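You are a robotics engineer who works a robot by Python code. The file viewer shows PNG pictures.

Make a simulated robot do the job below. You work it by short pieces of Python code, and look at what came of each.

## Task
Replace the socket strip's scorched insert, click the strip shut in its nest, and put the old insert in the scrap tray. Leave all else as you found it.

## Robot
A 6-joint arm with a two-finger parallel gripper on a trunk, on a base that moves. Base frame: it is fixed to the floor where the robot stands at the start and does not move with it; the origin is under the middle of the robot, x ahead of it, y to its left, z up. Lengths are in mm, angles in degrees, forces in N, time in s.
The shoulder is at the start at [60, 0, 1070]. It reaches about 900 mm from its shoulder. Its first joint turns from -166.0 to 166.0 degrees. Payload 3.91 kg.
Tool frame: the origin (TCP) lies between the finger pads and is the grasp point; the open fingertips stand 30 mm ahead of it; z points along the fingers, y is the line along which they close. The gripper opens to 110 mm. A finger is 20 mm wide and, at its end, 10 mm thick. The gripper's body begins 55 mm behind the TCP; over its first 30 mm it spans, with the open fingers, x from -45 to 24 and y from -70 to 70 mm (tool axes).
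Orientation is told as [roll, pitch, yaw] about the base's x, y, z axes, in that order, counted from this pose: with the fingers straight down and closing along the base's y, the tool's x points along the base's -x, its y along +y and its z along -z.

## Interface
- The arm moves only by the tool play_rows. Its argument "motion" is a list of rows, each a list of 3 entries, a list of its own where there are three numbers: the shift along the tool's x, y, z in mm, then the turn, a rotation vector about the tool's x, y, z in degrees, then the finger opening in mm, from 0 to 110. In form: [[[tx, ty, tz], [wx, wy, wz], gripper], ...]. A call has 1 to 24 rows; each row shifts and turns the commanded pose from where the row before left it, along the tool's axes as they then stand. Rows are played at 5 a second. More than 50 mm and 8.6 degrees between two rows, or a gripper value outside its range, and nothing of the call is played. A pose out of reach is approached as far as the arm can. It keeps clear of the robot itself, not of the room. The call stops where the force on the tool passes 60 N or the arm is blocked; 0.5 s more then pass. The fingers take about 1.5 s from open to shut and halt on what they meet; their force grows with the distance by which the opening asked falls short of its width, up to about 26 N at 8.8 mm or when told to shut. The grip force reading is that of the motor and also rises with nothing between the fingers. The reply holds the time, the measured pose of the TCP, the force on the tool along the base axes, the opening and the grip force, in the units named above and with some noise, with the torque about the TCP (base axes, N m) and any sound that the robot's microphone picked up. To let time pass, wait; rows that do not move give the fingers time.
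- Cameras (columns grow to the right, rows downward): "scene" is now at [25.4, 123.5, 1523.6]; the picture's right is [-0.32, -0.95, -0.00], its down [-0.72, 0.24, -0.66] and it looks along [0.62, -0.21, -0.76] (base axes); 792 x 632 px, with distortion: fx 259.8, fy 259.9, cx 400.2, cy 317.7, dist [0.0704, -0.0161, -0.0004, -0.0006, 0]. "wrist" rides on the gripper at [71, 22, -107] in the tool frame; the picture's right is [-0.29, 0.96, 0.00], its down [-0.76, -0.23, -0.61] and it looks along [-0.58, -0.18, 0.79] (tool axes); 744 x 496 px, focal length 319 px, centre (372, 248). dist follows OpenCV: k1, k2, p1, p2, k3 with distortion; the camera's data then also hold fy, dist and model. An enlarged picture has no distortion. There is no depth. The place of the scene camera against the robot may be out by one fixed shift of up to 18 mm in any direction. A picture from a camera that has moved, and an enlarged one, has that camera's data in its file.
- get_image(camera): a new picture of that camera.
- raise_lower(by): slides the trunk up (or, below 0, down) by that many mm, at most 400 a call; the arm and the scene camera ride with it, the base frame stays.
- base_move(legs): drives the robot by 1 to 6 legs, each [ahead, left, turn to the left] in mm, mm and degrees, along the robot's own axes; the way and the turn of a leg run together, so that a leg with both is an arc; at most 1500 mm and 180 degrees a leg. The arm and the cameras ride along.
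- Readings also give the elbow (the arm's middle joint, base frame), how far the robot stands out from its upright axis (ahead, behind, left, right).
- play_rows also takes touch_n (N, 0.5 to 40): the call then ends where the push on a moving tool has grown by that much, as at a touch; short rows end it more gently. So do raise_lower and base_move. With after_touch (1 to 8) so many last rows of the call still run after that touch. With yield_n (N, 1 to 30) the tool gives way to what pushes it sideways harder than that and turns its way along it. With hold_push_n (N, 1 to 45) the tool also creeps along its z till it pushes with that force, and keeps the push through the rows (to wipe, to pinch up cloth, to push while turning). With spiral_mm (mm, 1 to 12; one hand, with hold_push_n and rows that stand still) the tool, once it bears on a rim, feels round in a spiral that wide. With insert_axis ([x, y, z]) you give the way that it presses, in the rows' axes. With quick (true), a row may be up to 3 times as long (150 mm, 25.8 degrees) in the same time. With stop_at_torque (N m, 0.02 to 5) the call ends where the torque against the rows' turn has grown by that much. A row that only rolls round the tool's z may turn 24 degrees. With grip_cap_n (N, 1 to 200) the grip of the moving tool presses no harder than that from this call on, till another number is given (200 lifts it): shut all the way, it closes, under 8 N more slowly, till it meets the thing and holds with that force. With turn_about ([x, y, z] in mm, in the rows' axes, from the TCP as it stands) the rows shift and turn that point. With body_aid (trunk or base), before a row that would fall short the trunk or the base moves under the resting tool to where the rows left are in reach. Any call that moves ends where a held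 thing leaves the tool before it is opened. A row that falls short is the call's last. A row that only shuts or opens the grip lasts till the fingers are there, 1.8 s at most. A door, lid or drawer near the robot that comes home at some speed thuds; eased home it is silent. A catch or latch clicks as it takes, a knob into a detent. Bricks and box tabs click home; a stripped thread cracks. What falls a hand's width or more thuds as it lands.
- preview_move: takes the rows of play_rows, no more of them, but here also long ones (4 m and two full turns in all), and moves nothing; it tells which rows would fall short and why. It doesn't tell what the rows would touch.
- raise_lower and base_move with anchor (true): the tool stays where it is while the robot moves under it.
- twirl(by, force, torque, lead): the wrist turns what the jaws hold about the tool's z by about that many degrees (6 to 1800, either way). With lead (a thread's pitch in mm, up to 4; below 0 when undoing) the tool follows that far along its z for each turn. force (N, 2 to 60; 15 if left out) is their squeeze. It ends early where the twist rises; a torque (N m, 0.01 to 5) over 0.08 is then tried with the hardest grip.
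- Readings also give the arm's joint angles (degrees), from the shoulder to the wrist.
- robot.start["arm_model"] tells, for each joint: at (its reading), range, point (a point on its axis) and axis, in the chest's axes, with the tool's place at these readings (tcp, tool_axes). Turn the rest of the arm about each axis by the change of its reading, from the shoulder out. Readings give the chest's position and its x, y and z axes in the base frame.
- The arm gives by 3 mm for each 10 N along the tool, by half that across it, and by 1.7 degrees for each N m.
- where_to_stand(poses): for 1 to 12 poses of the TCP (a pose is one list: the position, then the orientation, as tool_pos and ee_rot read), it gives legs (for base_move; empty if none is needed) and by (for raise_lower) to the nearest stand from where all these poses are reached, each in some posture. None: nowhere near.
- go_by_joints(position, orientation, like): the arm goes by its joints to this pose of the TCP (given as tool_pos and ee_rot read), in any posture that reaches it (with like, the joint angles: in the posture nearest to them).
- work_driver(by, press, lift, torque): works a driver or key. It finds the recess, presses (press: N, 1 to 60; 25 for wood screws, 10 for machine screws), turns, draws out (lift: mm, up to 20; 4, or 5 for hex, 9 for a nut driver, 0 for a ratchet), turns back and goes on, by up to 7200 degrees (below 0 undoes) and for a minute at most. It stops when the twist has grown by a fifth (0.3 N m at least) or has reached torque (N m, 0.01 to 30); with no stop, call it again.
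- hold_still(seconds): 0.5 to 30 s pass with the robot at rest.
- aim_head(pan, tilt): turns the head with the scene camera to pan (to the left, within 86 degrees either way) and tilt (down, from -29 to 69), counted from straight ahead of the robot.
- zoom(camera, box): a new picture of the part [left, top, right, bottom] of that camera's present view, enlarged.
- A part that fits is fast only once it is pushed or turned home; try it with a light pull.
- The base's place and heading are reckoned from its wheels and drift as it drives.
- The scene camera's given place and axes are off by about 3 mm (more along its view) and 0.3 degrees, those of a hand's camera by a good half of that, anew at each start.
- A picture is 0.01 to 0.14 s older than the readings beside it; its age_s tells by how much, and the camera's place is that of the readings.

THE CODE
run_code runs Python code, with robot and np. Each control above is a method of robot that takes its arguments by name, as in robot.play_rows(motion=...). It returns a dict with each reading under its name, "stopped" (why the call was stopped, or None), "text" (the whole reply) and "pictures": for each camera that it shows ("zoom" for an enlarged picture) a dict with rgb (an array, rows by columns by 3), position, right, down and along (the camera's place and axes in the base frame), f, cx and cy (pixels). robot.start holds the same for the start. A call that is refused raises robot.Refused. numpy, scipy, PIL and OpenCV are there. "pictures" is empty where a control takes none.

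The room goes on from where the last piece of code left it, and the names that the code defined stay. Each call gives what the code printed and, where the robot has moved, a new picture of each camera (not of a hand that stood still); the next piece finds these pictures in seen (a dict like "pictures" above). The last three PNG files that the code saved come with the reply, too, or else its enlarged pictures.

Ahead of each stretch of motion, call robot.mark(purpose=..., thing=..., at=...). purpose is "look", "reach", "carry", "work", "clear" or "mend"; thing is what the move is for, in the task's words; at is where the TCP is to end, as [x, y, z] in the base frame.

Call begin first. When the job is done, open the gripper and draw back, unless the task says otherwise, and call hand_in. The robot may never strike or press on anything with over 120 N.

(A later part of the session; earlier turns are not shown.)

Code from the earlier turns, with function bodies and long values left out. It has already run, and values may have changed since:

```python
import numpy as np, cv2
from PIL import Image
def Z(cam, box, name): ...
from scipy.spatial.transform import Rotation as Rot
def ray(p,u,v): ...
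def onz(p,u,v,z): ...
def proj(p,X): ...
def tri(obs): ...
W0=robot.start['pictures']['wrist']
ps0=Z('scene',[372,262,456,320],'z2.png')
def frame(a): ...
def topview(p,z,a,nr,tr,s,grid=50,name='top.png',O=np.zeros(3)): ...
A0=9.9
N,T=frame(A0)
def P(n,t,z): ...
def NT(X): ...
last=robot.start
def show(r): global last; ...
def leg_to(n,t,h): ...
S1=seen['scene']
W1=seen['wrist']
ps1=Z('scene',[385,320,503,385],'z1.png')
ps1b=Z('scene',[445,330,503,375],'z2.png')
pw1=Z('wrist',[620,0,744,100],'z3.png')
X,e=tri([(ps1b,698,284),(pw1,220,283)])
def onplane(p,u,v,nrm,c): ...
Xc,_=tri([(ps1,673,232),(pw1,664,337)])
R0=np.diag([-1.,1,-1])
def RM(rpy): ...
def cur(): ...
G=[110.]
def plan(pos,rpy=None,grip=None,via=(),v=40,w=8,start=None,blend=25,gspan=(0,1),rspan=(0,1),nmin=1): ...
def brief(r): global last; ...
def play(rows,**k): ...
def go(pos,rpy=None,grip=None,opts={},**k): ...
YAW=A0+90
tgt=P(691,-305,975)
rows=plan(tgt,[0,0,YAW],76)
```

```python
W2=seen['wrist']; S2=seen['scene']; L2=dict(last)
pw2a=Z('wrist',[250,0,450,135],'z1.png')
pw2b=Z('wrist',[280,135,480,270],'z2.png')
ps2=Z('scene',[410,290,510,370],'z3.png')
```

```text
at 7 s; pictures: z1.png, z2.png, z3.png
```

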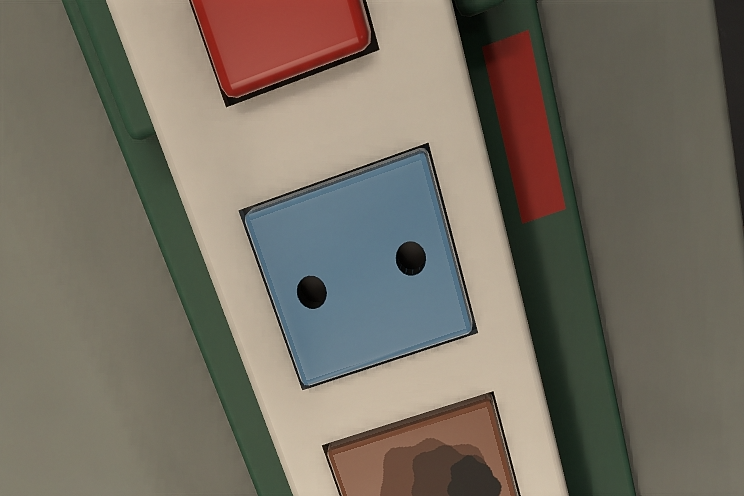

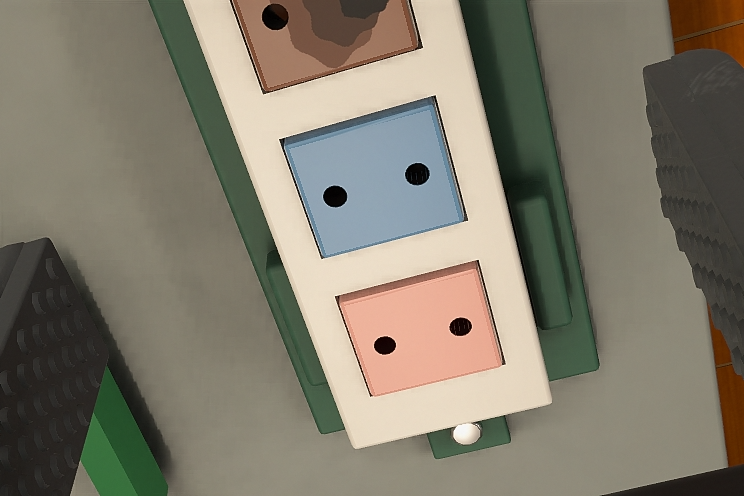

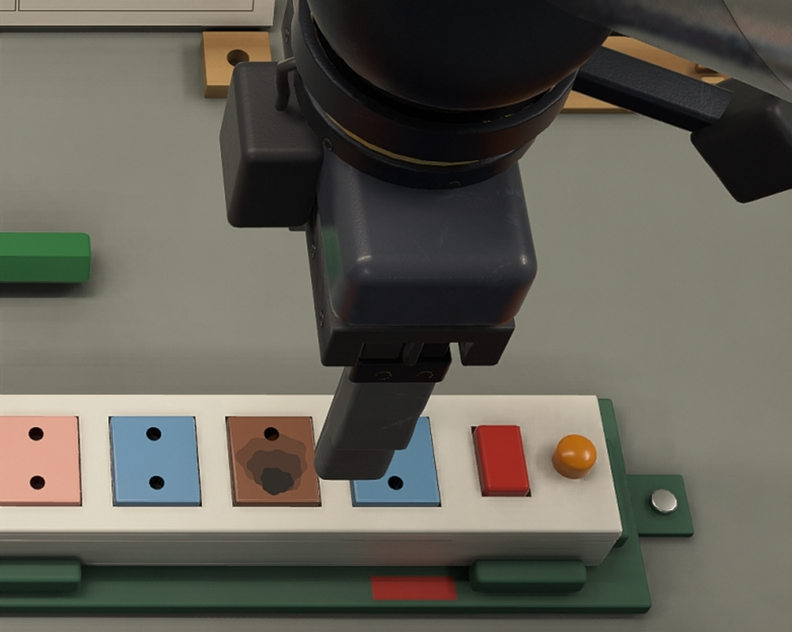

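```python
f2={'BL':(pw2b,354,449),'FL':(pw2b,552,403),'w4BR':(pw2a,239,211),'w4FR':(pw2a,429,143),'w4FL':(pw2a,478,333),'w4BL':(pw2a,303,390),
'w3BR':(pw2a,322,446),'w3FR':(pw2a,494,392),'w3BL':(pw2b,263,94),'w3FL':(pw2b,423,48),'w2BR':(pw2b,279,139),'w2FR':(pw2b,436,96),'w2FL':(pw2b,468,220),'w2BL':(pw2b,321,259),
'h7':(pw2a,312,292),'h8':(pw2a,411,258),'h5':(pw2b,275,17),'h3':(pw2b,335,196),'h4':(pw2b,417,174),'h1':(pw2b,385,345),'h2':(pw2b,460,327)}
for k,v in f2.items(): print(k,NT(onz(*v,847)),NT(onz(*v,837)))
for z in (837,847): print(NT(onz(pw1,664,337,z)))
for k,uv in [('BL',(118,232)),('FL',(118,349)),('h1',(194,265)),('h7',(496,265))]:
    X,e=tri([f2[k],(ps1,*uv)]);print(k,NT(X),e)
```

```text
BL [ 721.57 -190.06  847.  ] [ 723.82 -182.25  837.  ]
FL [ 669.88 -189.8   847.  ] [ 669.93 -181.98  837.  ]
w4BR [ 712.04 -358.42  847.  ] [ 713.89 -357.77  837.  ]
w4FR [ 677.55 -358.24  847.  ] [ 677.93 -357.58  837.  ]
w4FL [ 677.82 -327.77  847.  ] [ 678.21 -325.82  837.  ]
w4BL [ 712.1  -327.96  847.  ] [ 713.95 -326.01  837.  ]
w3BR [ 712.31 -317.37  847.  ] [ 714.17 -314.97  837.  ]
w3FR [ 677.78 -317.12  847.  ] [ 678.16 -314.71  837.  ]
w3BL [ 712.44 -287.05  847.  ] [ 714.3  -283.36  837.  ]
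w3FL [ 678.04 -286.75  847.  ] [ 678.44 -283.06  837.  ]
w2BR [ 712.49 -276.58  847.  ] [ 714.35 -272.45  837.  ]
w2FR [ 678.01 -276.09  847.  ] [ 678.4  -271.94  837.  ]
w2FL [ 678.26 -245.9   847.  ] [ 678.66 -240.47  837.  ]
w2BL [ 712.77 -245.99  847.  ] [ 714.64 -240.56  837.  ]
h7 [ 704.49 -342.95  847.  ] [ 706.02 -341.64  837.  ]
h8 [ 685.78 -342.89  847.  ] [ 686.51 -341.58  837.  ]
h5 [ 704.82 -301.52  847.  ] [ 706.36 -298.45  837.  ]
h3 [ 705.   -260.25  847.  ] [ 706.54 -255.42  837.  ]
h4 [ 686.32 -260.08  847.  ] [ 687.07 -255.25  837.  ]
h1 [ 705.16 -218.86  847.  ] [ 706.71 -212.27  837.  ]
h2 [ 686.63 -218.62  847.  ] [ 687.39 -212.02  837.  ]
[ 722.93 -413.63  837.  ]
[ 718.67 -422.6   847.  ]
BL [ 720.89 -188.04  843.06] [1.65, 1.65]
FL [ 668.24 -186.99  841.56] [2.01, 2.01]
h1 [ 703.69 -219.42  846.12] [1.79, 1.79]
h7 [ 702.57 -344.63  846.84] [2.54, 2.54]
at 7 s; pictures: none, as the robot has not moved
```

```python
YAW=A0+90-0.3
r=go(P(696,-302,905),[0,0,YAW],72)
W3=robot.get_image(camera='wrist')['pictures']['wrist']; L3=dict(last)
pw3a=Z('wrist',[230,10,470,170],'z1.png')
pw3b=Z('wrist',[260,170,530,350],'z2.png')
```

```text
NT [ 695.65 -302.51  903.6 ] | time_s: 8.4 | ee_rot: [0.0, 0.0, 99.8] | ft_force: [0.2, 0.3, -0.3] | torque: [-0.01, -0.03, -0.01] | grip_width: 72.1 | finger_force: 0.1 | joint angles: [-6.5, 25.5, 0.0, 123.2, 0.0, 31.4, -83.8] | joints allow a turn about the tool's z of: [250.0, -90.0]
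at 8 s; pictures: scene, wrist, z1.png, z2.png
```

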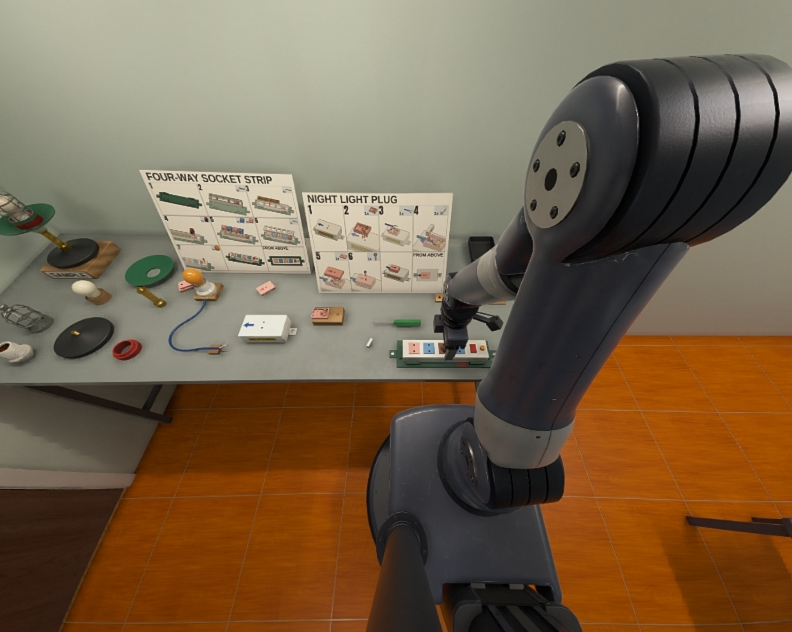

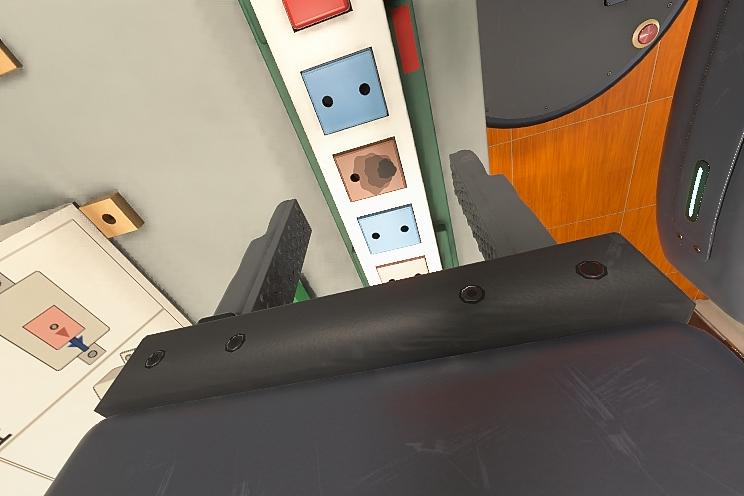

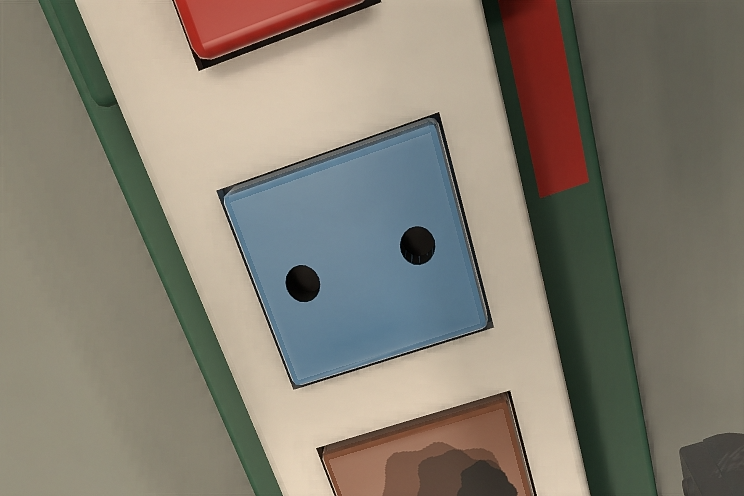

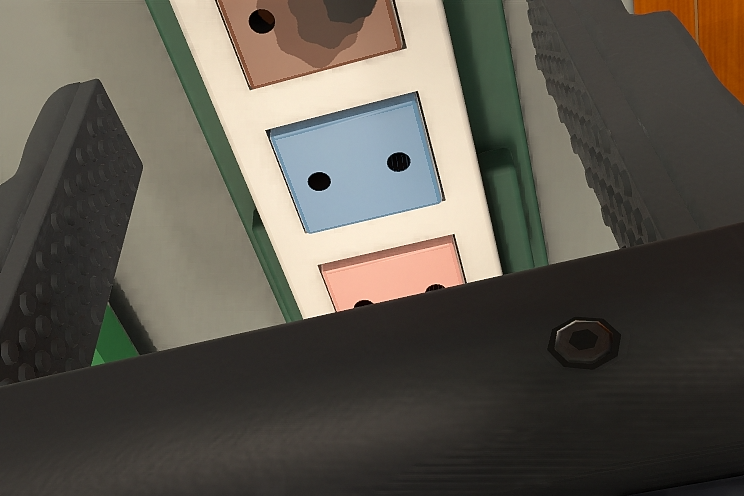

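```python
f3={'w4BR':(pw3a,217,190),'w4FR':(pw3a,439,113),'w4FL':(pw3a,494,328),'w4BL':(pw3a,294,389),
'w3BR':(pw3a,316,448),'w3FR':(pw3a,510,391),'w3BL':(pw3b,249,90),'w3FL':(pw3b,406,48),'w2BR':(pw3b,265,130),'w2FR':(pw3b,417,91),'w2FL':(pw3b,445,201),'w2BL':(pw3b,305,234),
'h7':(pw3a,303,283),'h8':(pw3a,417.5,245),'h5':(pw3b,261.5,21),'h3':(pw3b,319,181),'h4':(pw3b,399,162)}
for k in f3:
    X,e=tri([f2[k],f3[k]]); print(k,NT(X),e,NT(onz(*f3[k],843)),NT(onz(*f2[k],843)))
ks=[k for k in f3 if k[0]=='w']
for z in range(836,850,2):
    a=np.array([onz(*f2[k],z) for k in ks]); b=np.array([onz(*f3[k],z) for k in ks])
    print(z,np.linalg.norm(a-a.mean(0))/np.linalg.norm(b-b.mean(0)),NT(a.mean(0)-b.mean(0)))
print([NT(p['position']) for p in (pw2a,pw2b,W2,pw3a,pw3b,W3)])
p0,Rc=cur()
for uv in [(99,80),(143,165)]:
    print(Rc.T@(onz(pw3b,*uv,p0[2]-30)-p0))
print(Rc.T@(onz(pw3a,680,447,p0[2]-30)-p0))
```

```text
w4BR [ 715.19 -357.66  830.59] [0.34, 0.34] [ 712.41 -359.02  843.  ] [ 712.78 -358.16  843.  ]
w4FR [ 679.02 -355.69  808.62] [0.03, 0.03] [ 678.13 -358.63  843.  ] [ 677.7  -357.97  843.  ]
w4FL [ 678.65 -323.99  827.72] [0.08, 0.08] [ 678.3  -328.11  843.  ] [ 677.98 -326.99  843.  ]
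w4BL [ 715.64 -324.6   829.  ] [0.26, 0.26] [ 712.58 -328.5   843.  ] [ 712.84 -327.18  843.  ]
w3BR [ 716.05 -312.97  828.12] [0.27, 0.27] [ 712.78 -318.01  843.  ] [ 713.05 -316.41  843.  ]
w3FR [ 678.71 -312.16  826.46] [0.14, 0.14] [ 678.38 -317.65  843.  ] [ 677.93 -316.16  843.  ]
w3BL [ 715.76 -281.07  830.56] [0.28, 0.28] [ 713.08 -287.56  843.  ] [ 713.19 -285.57  843.  ]
w3FL [ 678.95 -279.94  828.63] [0.18, 0.18] [ 678.71 -287.34  843.  ] [ 678.2  -285.27  843.  ]
w2BR [ 715.71 -269.96  830.83] [0.22, 0.22] [ 713.03 -277.05  843.  ] [ 713.23 -274.93  843.  ]
w2FR [ 678.98 -268.4   828.53] [0.24, 0.24] [ 678.77 -276.77  843.  ] [ 678.17 -274.43  843.  ]
w2FL [ 679.11 -237.56  831.68] [0.24, 0.24] [ 678.99 -246.19  843.  ] [ 678.42 -243.73  843.  ]
w2BL [ 715.8  -237.72  831.71] [0.17, 0.17] [ 713.28 -246.37  843.  ] [ 713.51 -243.82  843.  ]
h7 [ 707.24 -340.91  830.26] [0.25, 0.25] [ 705.03 -343.33  843.  ] [ 705.1  -342.43  843.  ]
h8 [ 687.51 -340.02  825.06] [0.14, 0.14] [ 686.3  -343.24  843.  ] [ 686.07 -342.37  843.  ]
h5 [ 707.43 -296.73  831.22] [0.19, 0.19] [ 705.37 -301.83  843.  ] [ 705.44 -300.29  843.  ]
h3 [ 707.34 -253.48  832.92] [0.17, 0.17] [ 705.58 -260.35  843.  ] [ 705.62 -258.32  843.  ]
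h4 [ 687.42 -253.43  833.24] [0.07, 0.07] [ 686.73 -260.07  843.  ] [ 686.62 -258.15  843.  ]
836 1.0043881857561503 [-0.26  0.88  0.  ]
838 1.0078945072686438 [-0.22  1.12  0.  ]
840 1.0114839169686372 [-0.18  1.36  0.  ]
842 1.0151594036398537 [-0.14  1.6   0.  ]
844 1.0189241011526038 [-0.1   1.83  0.  ]
846 1.0227812973757413 [-0.06  2.07  0.  ]
848 1.0267344437536832 [-0.02  2.31  0.  ]
[array([ 668.7 , -373.73, 1082.2 ]), array([ 668.7 , -373.73, 1082.2 ]), array([ 668.7 , -373.73, 1082.2 ]), array([ 673.72, -372.88, 1008.8 ]), array([ 673.72, -372.88, 1008.8 ]), array([ 673.72, -372.88, 1008.8 ])]
[ 10.22 -34.34  30.  ]
[ -8.39 -34.18  30.  ]
[10.84 38.96 30.  ]
at 8 s; pictures: none, as the robot has not moved
```

```python
print(L2['text']);print(L3['text'])
for i in range(4):
    r=robot.get_image(camera='wrist'); print(r['text'].replace('\n',' | ')); print(NT(r['pictures']['wrist']['position']), r.keys())
```

```text
time_s: 7.5
tool_pos: [733.2, -180.2, 974.3]
ee_rot: [0.0, 0.0, 99.8]
ft_force: [-0.7, -0.5, 0.0]
torque: [0.0, -0.01, 0.0]
grip_width: 75.9
finger_force: 0.0
joint angles: [-6.4, 12.5, 0.0, 120.7, 0.0, 46.8, -83.9]
elbow: [514.9, -244.5, 1433.1]
joints allow a turn about the tool's z of: [250.0, -80.0]
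trunk travel left (down, up): [-510.0, 80.0]
robot x, y, heading: [411.7, -260.8, 9.7]
stands out: [389.0, 296.0, 296.0, 296.0]
chest position: [410.1, -264.4, 1069.0]
chest axes: [[0.9863, 0.1652, -0.0002], [-0.1652, 0.9863, -0.0005], [0.0001, 0.0005, 1.0]]
head pan, tilt: [-0.1, 58.0]
time_s: 8.4
tool_pos: [737.3, -178.4, 903.6]
ee_rot: [0.0, 0.0, 99.8]
ft_force: [0.2, 0.3, -0.3]
torque: [-0.01, -0.03, -0.01]
grip_width: 72.1
finger_force: 0.1
joint angles: [-6.5, 25.5, 0.0, 123.2, 0.0, 31.4, -83.8]
elbow: [592.8, -220.1, 1413.4]
joints allow a turn about the tool's z of: [250.0, -90.0]
trunk travel left (down, up): [-510.0, 80.0]
robot x, y, heading: [411.7, -260.8, 9.7]
stands out: [393.0, 296.0, 296.0, 296.0]
chest position: [410.2, -264.3, 1069.0]
chest axes: [[0.9863, 0.1652, -0.0004], [-0.1652, 0.9863, -0.0005], [0.0003, 0.0006, 1.0]]
head pan, tilt: [-0.1, 58.0]
taken
[ 673.72 -372.88 1008.8 ] dict_keys(['stopped', 'text', 'taken', 'pictures'])
taken
[ 673.72 -372.88 1008.8 ] dict_keys(['stopped', 'text', 'taken', 'pictures'])
taken
[ 673.72 -372.88 1008.8 ] dict_keys(['stopped', 'text', 'taken', 'pictures'])
taken
[ 673.72 -372.88 1008.8 ] dict_keys(['stopped', 'text', 'taken', 'pictures'])
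at 8 s; pictures: none, as the robot has not moved
```

```python
AM=robot.start['arm_model']
def fk(r):
    q=r['joint angles']; M=np.eye(4)
    for i in range(7):
        ax=np.array(AM['axis'][i]); 
        if np.linalg.norm(ax)<.5: continue
        Rr=Rot.from_rotvec(ax*np.radians(q[i]-AM['at'][i])).as_matrix(); pt=np.array(AM['point'][i])
        Ti=np.eye(4);Ti[:3,:3]=Rr;Ti[:3,3]=pt-Rr@pt; M=M@Ti
    x=(M@np.r_[AM['tcp'],1])[:3]
    return np.array(r['chest position'])+np.array(r['chest axes']).T@x
brief(robot.hold_still(seconds=0.5))
for r in (robot.start,L2,L3,last): print(NT(fk(r)),NT(r['tool_pos']))
W3b=robot.get_image(camera='wrist')['pictures']['wrist']; print(NT(W3b['position']))
pw3c=Z('wrist',[260,170,530,350],'z2.png')
for W,L in ((W0,robot.start),(W2,L2),(W3,L3),(W3b,last)):
    Rc=RM(L['ee_rot']); print(Rc.T@(W['position']-L['tool_pos']),(Rc.T@W['along']).round(4).tolist())
```

```text
NT [ 695.76 -302.43  903.8 ] | time_s: 8.9 | ee_rot: [0.0, 0.0, 99.8] | ft_force: [0.8, -0.8, 0.0] | mean force: [0.03, -0.06, -0.12] | torque: [0.02, 0.01, 0.02] | grip_width: 72.1 | finger_force: 0.1 | joint angles: [-6.5, 25.4, 0.0, 123.2, 0.0, 31.4, -83.7]
[ 260.72 -389.16  994.63] [ 262.5  -390.34  993.6 ]
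[ 690.6  -302.46  974.11] [ 691.3  -303.58  974.3 ]
[ 694.89 -301.52  902.83] [ 695.65 -302.51  903.6 ]
[ 695.18 -301.49  903.32] [ 695.76 -302.43  903.8 ]
[ 673.74 -372.79 1009.  ]
[  71.94   21.57 -107.2 ] [-0.5813, -0.1761, 0.7944]
[  70.2    22.48 -107.9 ] [-0.5819, -0.1761, 0.7939]
[  70.42   21.8  -105.2 ] [-0.5812, -0.1764, 0.7944]
[  70.4   21.9 -105.2] [-0.5811, -0.1768, 0.7944]
at 9 s; pictures: scene, wrist, z2.png
```

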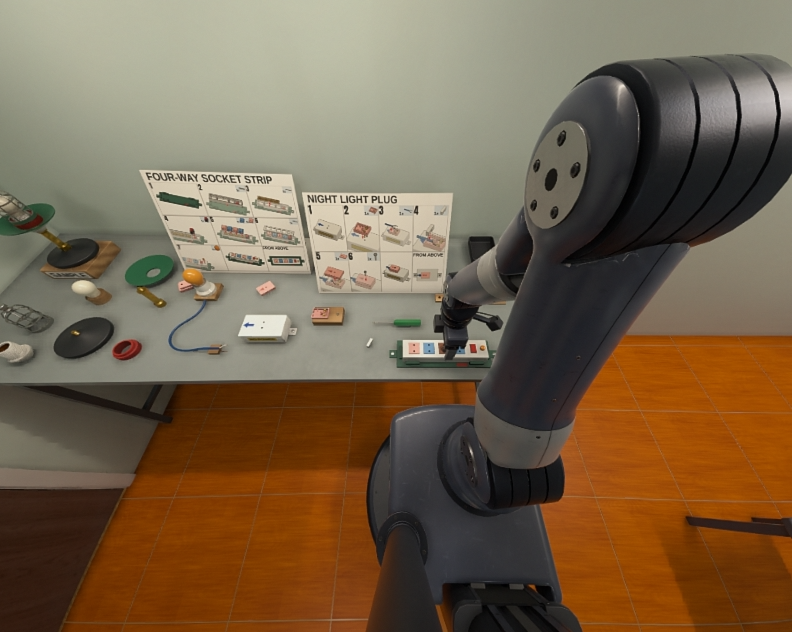

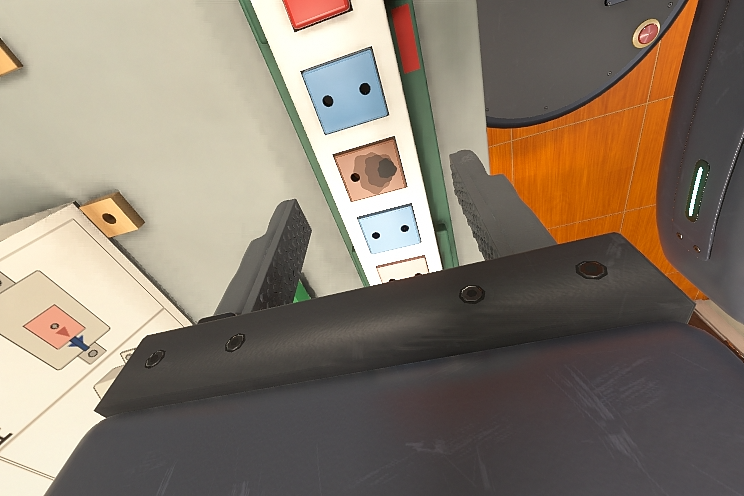

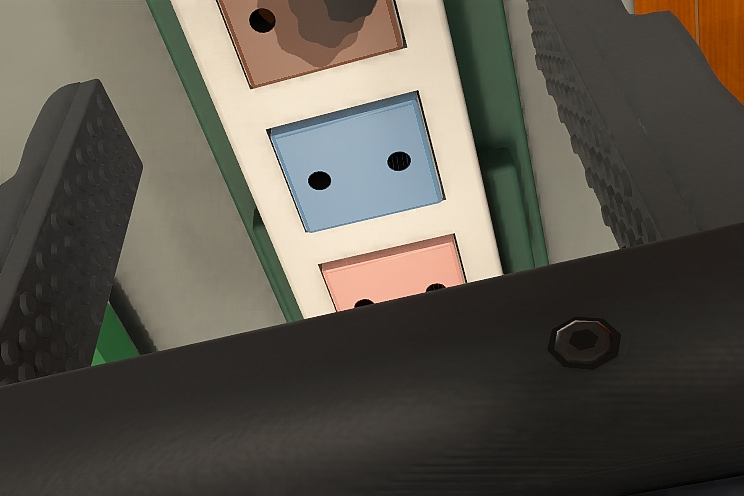

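```python
def totool(p,L):
    Rc=RM(L['ee_rot']); q=dict(p)
    q['position']=np.array([71,22,-107.]); 
    for k in ('right','down','along'): q[k]=Rc.T@p[k]
    return q
AX={k:np.mean([RM(L['ee_rot']).T@W[k] for W,L in ((W0,robot.start),(W2,L2),(W3,L3),(W3b,last))],0) for k in ('right','down','along')}
print({k:v.round(4).tolist() for k,v in AX.items()})
CAMP=np.array([71,22,-107.])
def tl(p):
    q=dict(p); q['position']=CAMP.copy(); q.update(AX); return q
def crop(p,box,s,name=None):
    l,t,r,b=box
    im=cv2.resize(p['rgb'][t:b,l:r],None,fx=s,fy=s,interpolation=cv2.INTER_CUBIC)
    q=dict(p); q['rgb']=im; q['f']=p['f']*s; q['cx']=(p['cx']-l)*s; q['cy']=(p['cy']-t)*s
    if 'fy' in p: q['fy']=p['fy']*s
    if name: Image.fromarray(im).save(name)
    return q
ca=crop(W0,(230,195,300,265),6);cb=crop(W0,(480,125,550,195),6);cc=crop(W3,(260,185,330,255),6);cd=crop(W3,(435,135,505,205),6)
Image.fromarray(np.vstack([np.hstack([ca['rgb'],cb['rgb']]),np.hstack([cc['rgb'],cd['rgb']])])).save('c.png')
fl=Z('wrist',[240,180,364,263],'z1.png')
fr=Z('wrist',[410,135,534,218],'z2.png')
```

```text
{'right': [-0.2904, 0.9569, -0.0001], 'down': [-0.76, -0.2307, -0.6075], 'along': [-0.5814, -0.1763, 0.7943]}
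at 9 s; pictures: c.png, z1.png, z2.png
```

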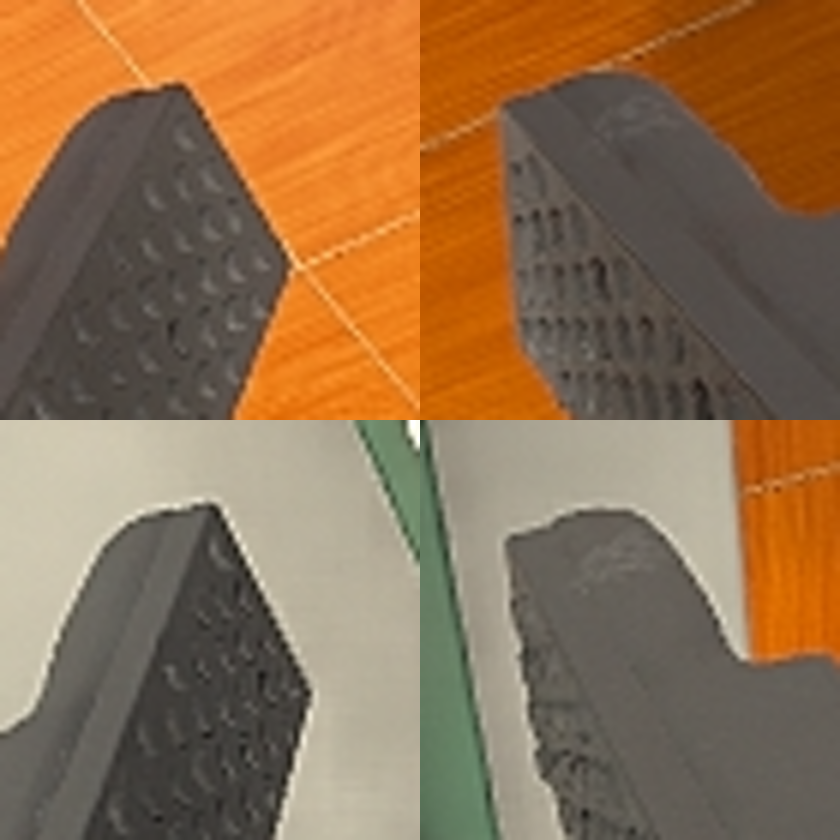

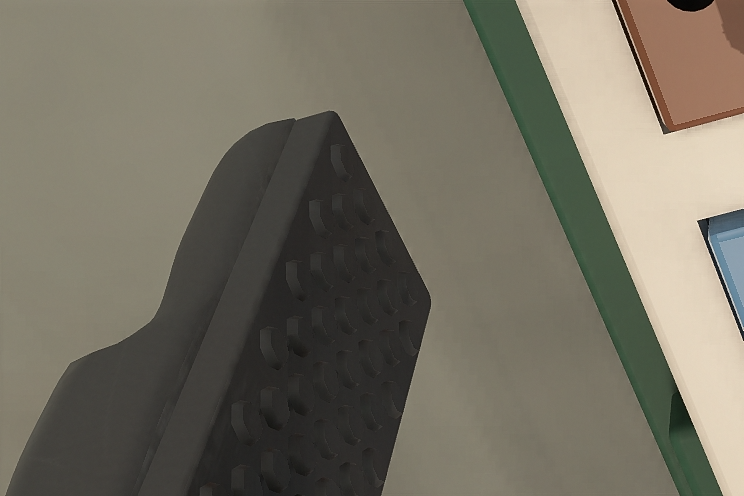

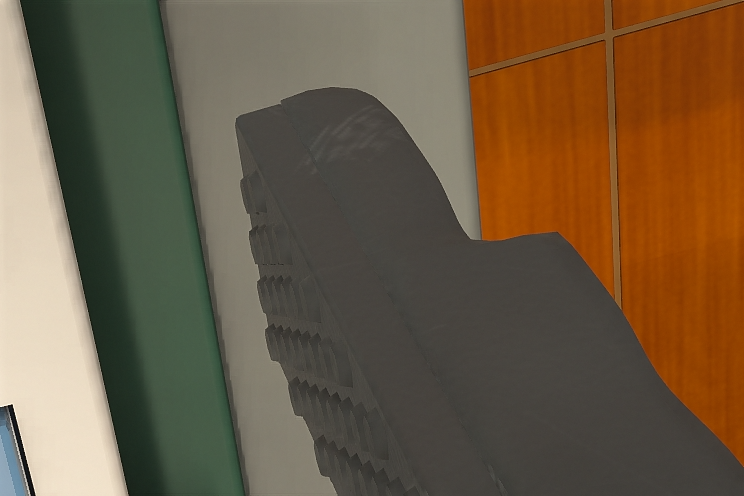

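```python
for nm,p,uv in [('L110a',ca,(183,82)),('L110b',ca,(294,265)),('R110a',cb,(499-420,106)),('R110b',cb,(518-420,347)),('L72a',cc,(214,502-420)),('L72b',cc,(313,693-420)),('R72a',cd,(504-420,538-420)),('L72a z',fl,(335,109)),('L72b z',fl,(432,300)),('R72a z',fr,(234,117))]:
    print(nm,onz(tl(p),*uv,30))
def wp(p,L,c=None):
    Rc=RM(L['ee_rot']); q=dict(p); q['position']=np.array(L['tool_pos'])+Rc@(CAMP if c is None else c); return q
L1={'tool_pos':[786.6,-547.5,995.2],'ee_rot':[0.1,-0.1,9.5]}
a=[onz(ps1,*uv,835) for uv in [(118,232),(673,232),(118,349),(694,349),(156.5,250),(530.5,250),(231,250),(456,250)]]
print(NT(np.array(a)))
```

```text
L110a [ 10.09 -53.98  30.  ]
L110b [ -9.37 -53.77  30.  ]
R110a [10.27 58.19 30.  ]
R110b [-9.47 58.29 30.  ]
L72a [ 10.13 -34.98  30.  ]
L72b [ -9.34 -34.78  30.  ]
R72a [10.48 39.16 30.  ]
L72a z [ 10.33 -34.82  30.  ]
L72b z [ -9.15 -34.76  30.  ]
R72a z [10.54 39.14 30.  ]
[[ 723.24 -188.65  835.  ]
 [ 721.24 -427.17  835.  ]
 [ 669.11 -187.95  835.  ]
 [ 667.11 -426.11  835.  ]
 [ 714.5  -204.98  835.  ]
 [ 713.16 -364.75  835.  ]
 [ 714.23 -236.81  835.  ]
 [ 713.43 -332.93  835.  ]]
at 9 s; pictures: none, as the robot has not moved
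```

```python
CAMP=np.array([70.5,19.85,-107.])
DC=CAMP-np.array([71,22,-107.])
def wg(p,L):
    q=dict(p); q['position']=p['position']+RM(L['ee_rot'])@DC; return q
def wm(p,L):
    q=dict(p); q['position']=(wg(p,L)['position']+wp(p,L)['position'])/2; return q
for fn in (wp,wg):
  for z in (839,841,843,845,847):
    g=lambda k,f=f2,L=L2:NT(onz(fn(f[k][0],L),*f[k][1:],z))
    BR=NT(onz(fn(pw1,L1),664,337,z)); BL=g('BL'); pitch=(g('w2BR')[1]+g('w2FL')[1]-g('w4BR')[1]-g('w4FL')[1])/4
    h=lambda k:g(k,f3,L3)
    pitch3=(h('w2BR')[1]+h('w2FL')[1]-h('w4BR')[1]-h('w4FL')[1])/4
    print(z,BR,BL,g('FL'),round(pitch,2),round(pitch3,2),round((BL[1]-BR[1])/pitch,3), np.mean([h(k) for k in ('w3BR','w3FR','w3BL','w3FL')],0))
```

```text
839 [ 722.29 -418.38  839.  ] [ 725.79 -184.82  839.  ] [ 672.54 -184.56  839.  ] 42.16 42.41 5.54 [ 698.46 -300.27  839.  ]
841 [ 721.44 -420.17  841.  ] [ 725.34 -186.38  841.  ] [ 672.53 -186.12  841.  ] 41.81 41.91 5.591 [ 698.19 -301.12  841.  ]
843 [ 720.59 -421.97  843.  ] [ 724.89 -187.94  843.  ] [ 672.52 -187.68  843.  ] 41.47 41.42 5.644 [ 697.93 -301.97  843.  ]
845 [ 719.73 -423.76  845.  ] [ 724.44 -189.5   845.  ] [ 672.51 -189.25  845.  ] 41.12 40.92 5.697 [ 697.66 -302.81  845.  ]
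847 [ 718.88 -425.56  847.  ] [ 723.99 -191.06  847.  ] [ 672.5  -190.81  847.  ] 40.77 40.43 5.752 [ 697.4  -303.66  847.  ]
839 [ 722.56 -417.58  839.  ] [ 725.52 -183.31  839.  ] [ 672.07 -183.05  839.  ] 42.32 41.96 5.536 [ 698.42 -300.45  839.  ]
841 [ 721.71 -419.37  841.  ] [ 725.07 -184.87  841.  ] [ 672.06 -184.61  841.  ] 41.97 41.47 5.587 [ 698.15 -301.3   841.  ]
843 [ 720.85 -421.17  843.  ] [ 724.62 -186.44  843.  ] [ 672.05 -186.18  843.  ] 41.62 40.97 5.639 [ 697.89 -302.15  843.  ]
845 [ 720.   -422.96  845.  ] [ 724.17 -188.    845.  ] [ 672.04 -187.74  845.  ] 41.27 40.48 5.693 [ 697.62 -302.99  845.  ]
847 [ 719.15 -424.76  847.  ] [ 723.72 -189.56  847.  ] [ 672.03 -189.31  847.  ] 40.93 39.98 5.747 [ 697.35 -303.84  847.  ]
at 9 s; pictures: none, as the robot has not moved
```

```python
YAW=99.5
robot.mark(purpose='reach',thing="socket strip's lid",at=P(698.2,-302.5,865.5).tolist())
r=go(P(698.2,-302.5,865.5),[0,0,YAW],64,v=15)
L4=dict(last)
pw4=Z('wrist',[250,60,520,300],'z1.png')
ps4=Z('scene',[420,330,480,378],'z2.png')
```

```text
NT [ 699.11 -301.28  867.  ] | time_s: 10.1 | ee_rot: [0.0, 0.2, 99.1] | ft_force: [0.1, 0.4, -0.2] | torque: [0.03, 0.03, 0.0] | grip_width: 64.8 | finger_force: 0.0 | joint angles: [-6.6, 33.0, 0.0, 123.1, -0.2, 23.9, -83.0] | joints allow a turn about the tool's z of: [250.0, -90.0]
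at 10 s; pictures: scene, wrist, z1.png, z2.png
```

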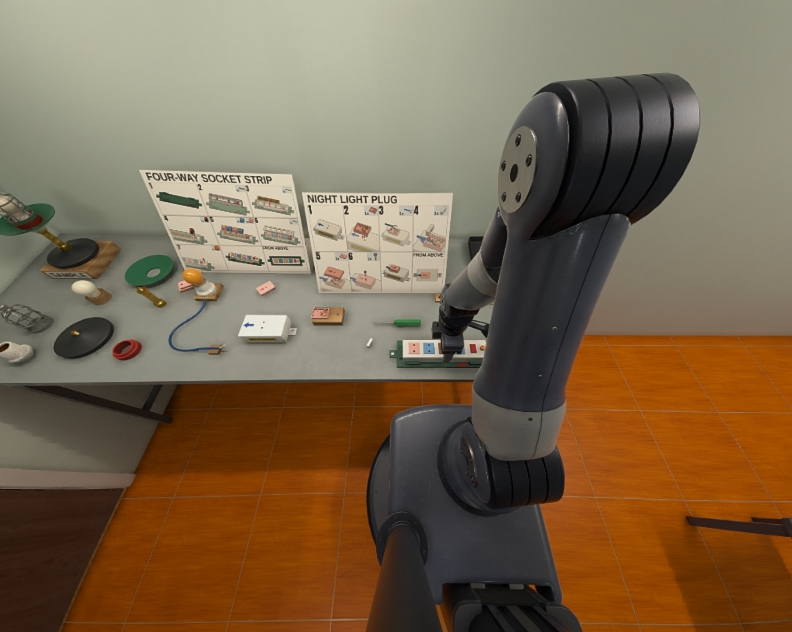

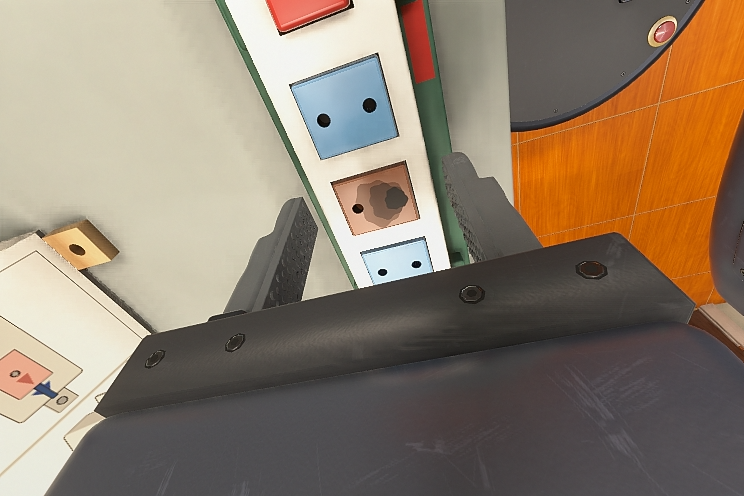

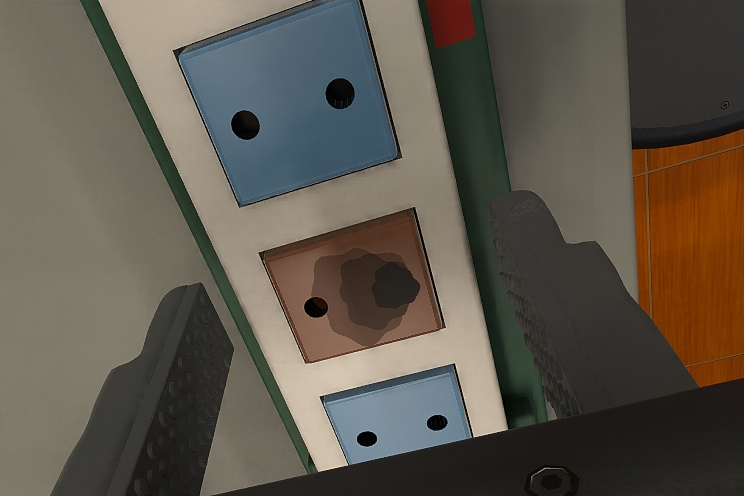

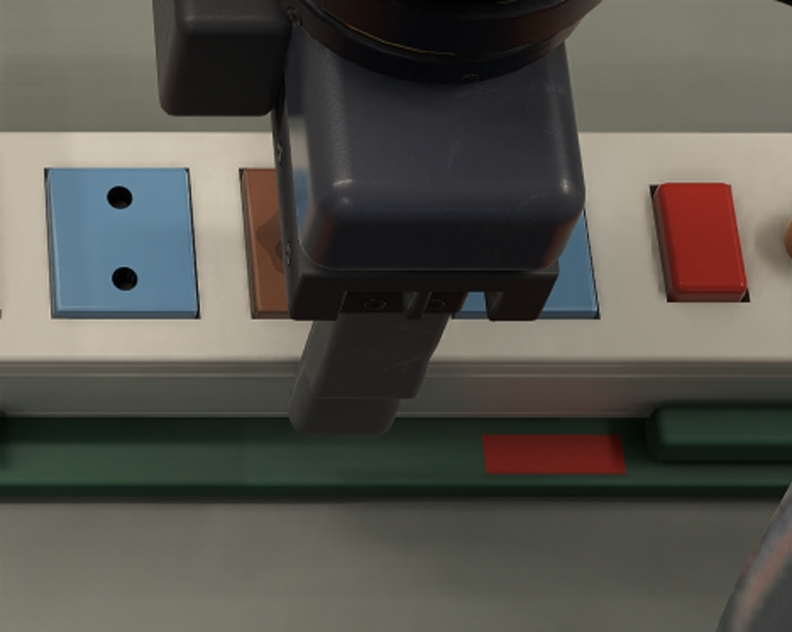

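```python
from scipy.optimize import least_squares
# strip frame: origin at the top of the lid in the middle of window 3, axes like the tool's (x to the switch end, y to the front, z down)
def wmodel(k):
    i=int(k[1]); return np.array([(i-3)*42+(15.6 if k[3]=='R' else -15.6),17.65 if k[2]=='F' else -17.65,0])
def pnp(obs,x0=(0,0,40),flat=False):
    def res(x):
        Rr=Rot.from_rotvec([0,0,x[5]] if flat else x[3:],degrees=True).as_matrix()
        return np.concatenate([proj(tl(p),Rr@np.array(M,float)+x[:3])[0]-[u,v] for M,p,u,v in obs])
    s=least_squares(res,np.r_[x0,0,0,0.]); return s.x,np.sqrt(np.mean(s.fun**2)).round(2)
f4={'w4BR':(pw4,173,50),'w4FL':(pw4,401,157),'w4BL':(pw4,239,207),'w3BR':(pw4,259,252),'w3FR':(pw4,414,207),'w3FL':(pw4,445,327),'w3BL':(pw4,305,364),'w2BR':(pw4,320,396),'w2FR':(pw4,455,363)}
for f,L in ((f2,L2),(f3,L3),(f4,L4)):
    obs=[(wmodel(k),*v) for k,v in f.items() if k[0]=='w']
    x,e=pnp(obs,flat=True); print(pnp(obs),x,e)
    Rc=RM(L['ee_rot']); print('   by tool',NT(L['tool_pos']+Rc@x[:3]),'by cam',NT(wg(obs[0][1],L)['position']+Rc@(x[:3]-CAMP)))
```

```text
(array([ -2.78,  -7.13, 133.94,  -0.21,   0.2 ,   0.29]), np.float64(0.29)) [ -2.82  -7.15 134.13  19.44   0.     0.28] 0.31
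   by tool [ 698.45 -300.77  840.17] by cam [ 697.98 -299.97  841.07]
(array([-1.67, -2.64, 63.12, -0.18, -0.2 ,  0.28]), np.float64(0.36)) [-1.63 -2.62 63.    0.    0.    0.31] 0.4
   by tool [ 698.27 -300.88  840.6 ] by cam [ 698.47 -300.29  838.8 ]
(array([-1.12,  0.59, 26.62, -0.24, -0.58, -0.48]), np.float64(0.43)) [-1.04  0.63 26.43 37.29  0.   -0.35] 0.52
   by tool [ 698.49 -300.32  840.56] by cam [ 698.52 -301.02  840.92]
at 10 s; pictures: none, as the robot has not moved
```

```python
r=play([[[0.3,0.6,1.9],[0,0,-0.35],60],[[0,0,0],[0,0,0],42]])
L5=dict(last)
pw5=Z('wrist',[250,40,550,300],'z1.png')
ps5=Z('scene',[420,330,480,378],'z2.png')
```

```text
NT [ 698.94 -301.66  863.7 ] | time_s: 10.7 | ee_rot: [0.0, 0.0, 99.9] | ft_force: [0.0, -0.1, 1.3] | torque: [-0.01, -0.02, 0.02] | grip_width: 53.0 | finger_force: 26.2 | joint angles: [-6.6, 33.4, 0.0, 123.2, -0.2, 23.5, -83.5] | joints allow a turn about the tool's z of: [250.0, -90.0]
at 11 s; pictures: scene, wrist, z1.png, z2.png
```

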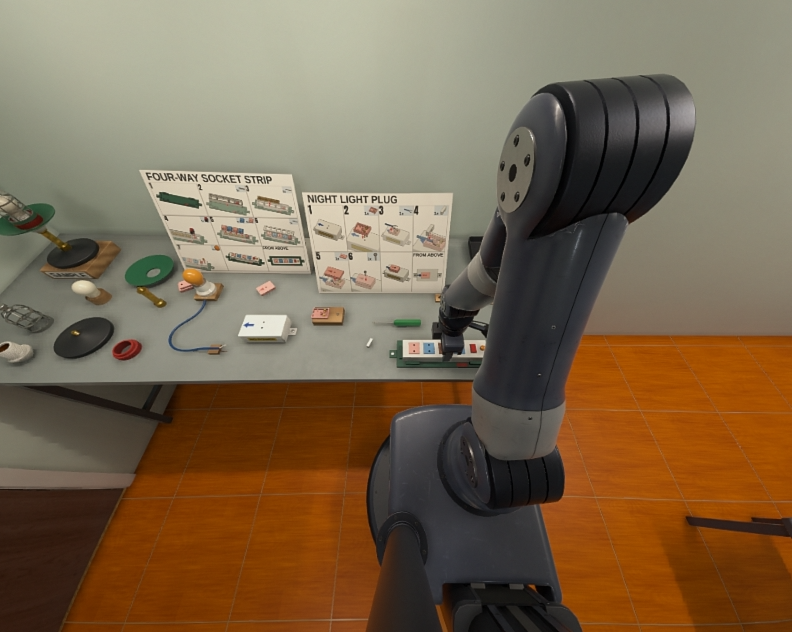

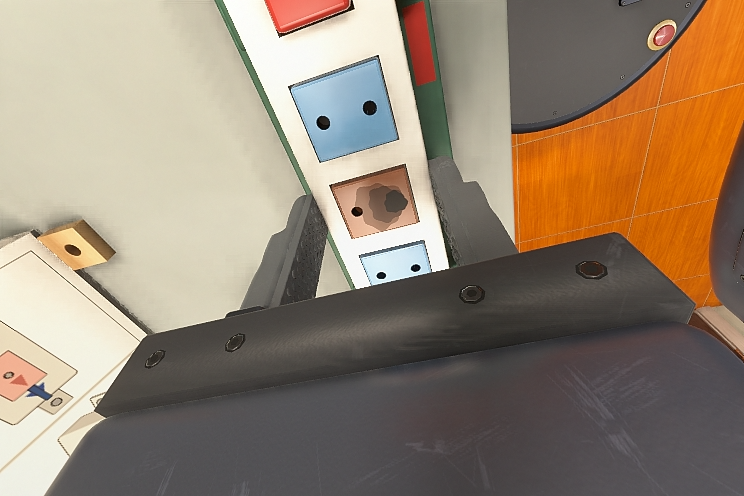

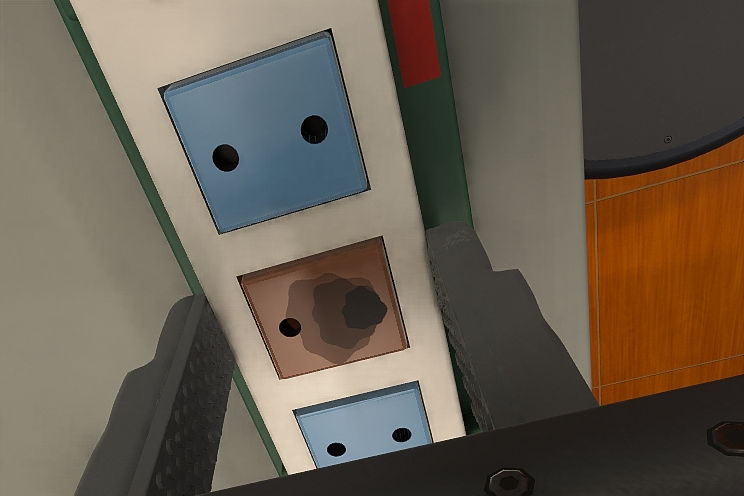

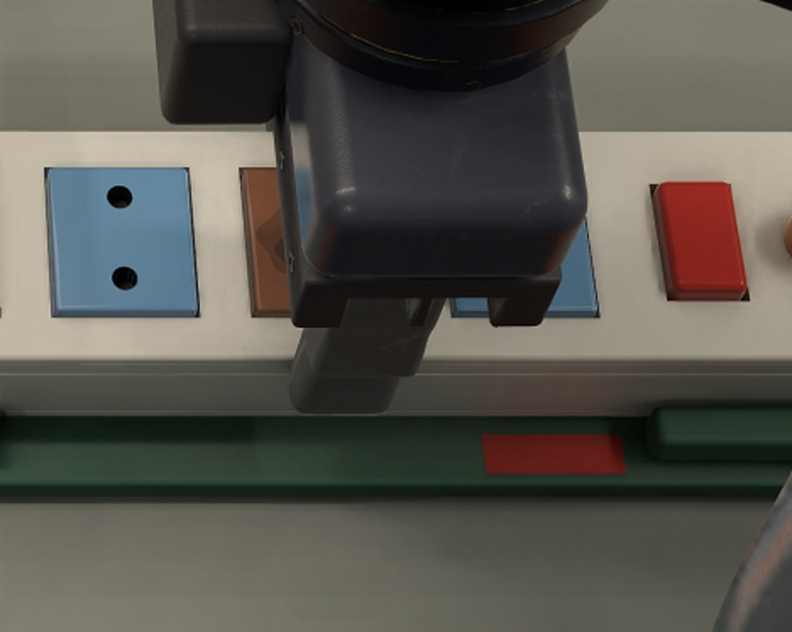

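```python
W5=seen['wrist']
f5={'w4BR':(pw5,158,88),'w4FR':(pw5,330,28),'w4FL':(pw5,371,189),'w4BL':(pw5,219,235),'w3BR':(pw5,236,276),'w3FR':(pw5,383,236),'w3FL':(pw5,410,347),'w3BL':(pw5,279,380),'w2BR':(pw5,292,409),'w2FR':(pw5,418,380)}
print(pnp([(wmodel(k),*v) for k,v in f5.items()],flat=True))
robot.mark(purpose='work',thing="socket strip's lid",at=P(698.9,-301.6,872).tolist())
r=play([[[0,0,-2],[0,0,0],42]]*4,touch_n=15)
pw6=Z('wrist',[250,40,550,300],'z1.png')
ps6=Z('scene',[385,320,503,385],'z2.png')
```

```text
(array([-1.45,  0.08, 24.33,  0.  ,  0.  ,  0.16]), np.float64(0.46))
NT [ 698.06 -301.51  871.8 ] | time_s: 11.9 | ee_rot: [0.0, 0.1, 99.9] | ft_force: [-0.2, -0.5, -2.7] | torque: [-0.02, 0.01, -0.03] | grip_width: 53.0 | finger_force: 25.9 | joint angles: [-6.6, 31.9, 0.0, 123.1, -0.3, 25.0, -83.4] | joints allow a turn about the tool's z of: [250.0, -90.0]
at 12 s; pictures: scene, wrist, z1.png, z2.png
```

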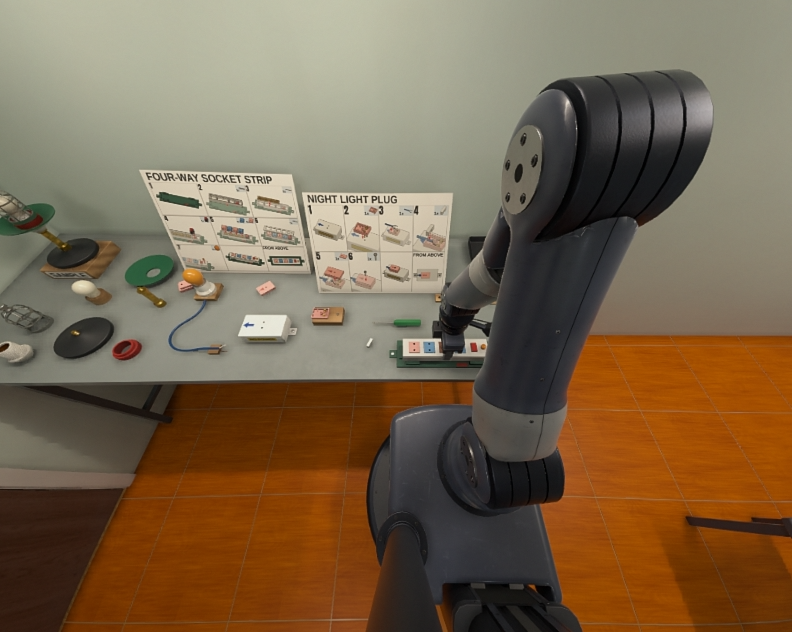

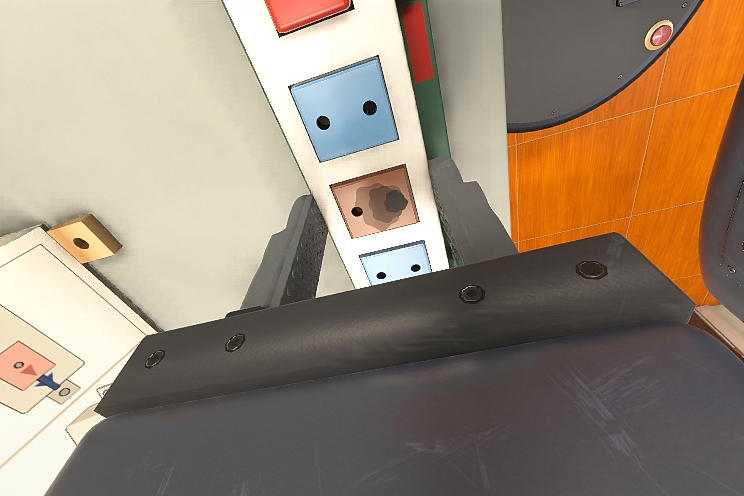

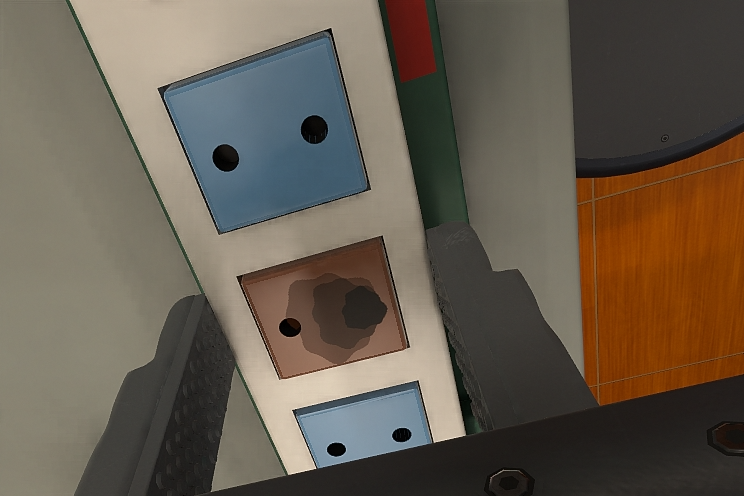

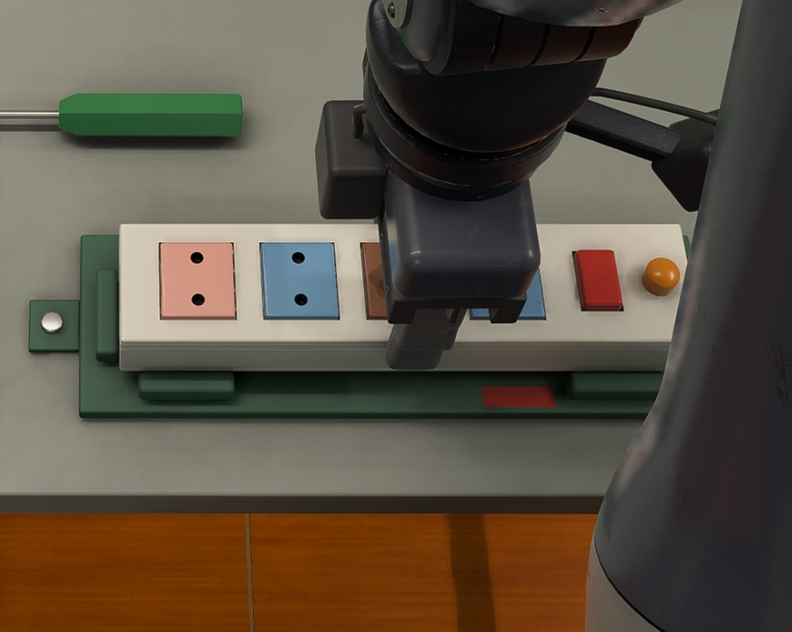

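```python
a=Z('scene',[256,220,308,256],'z1.png')
b=Z('scene',[200,186,256,222],'z2.png')
c=Z('scene',[395,335,450,372],'z3.png')
```

```text
at 12 s; pictures: z1.png, z2.png, z3.png
```

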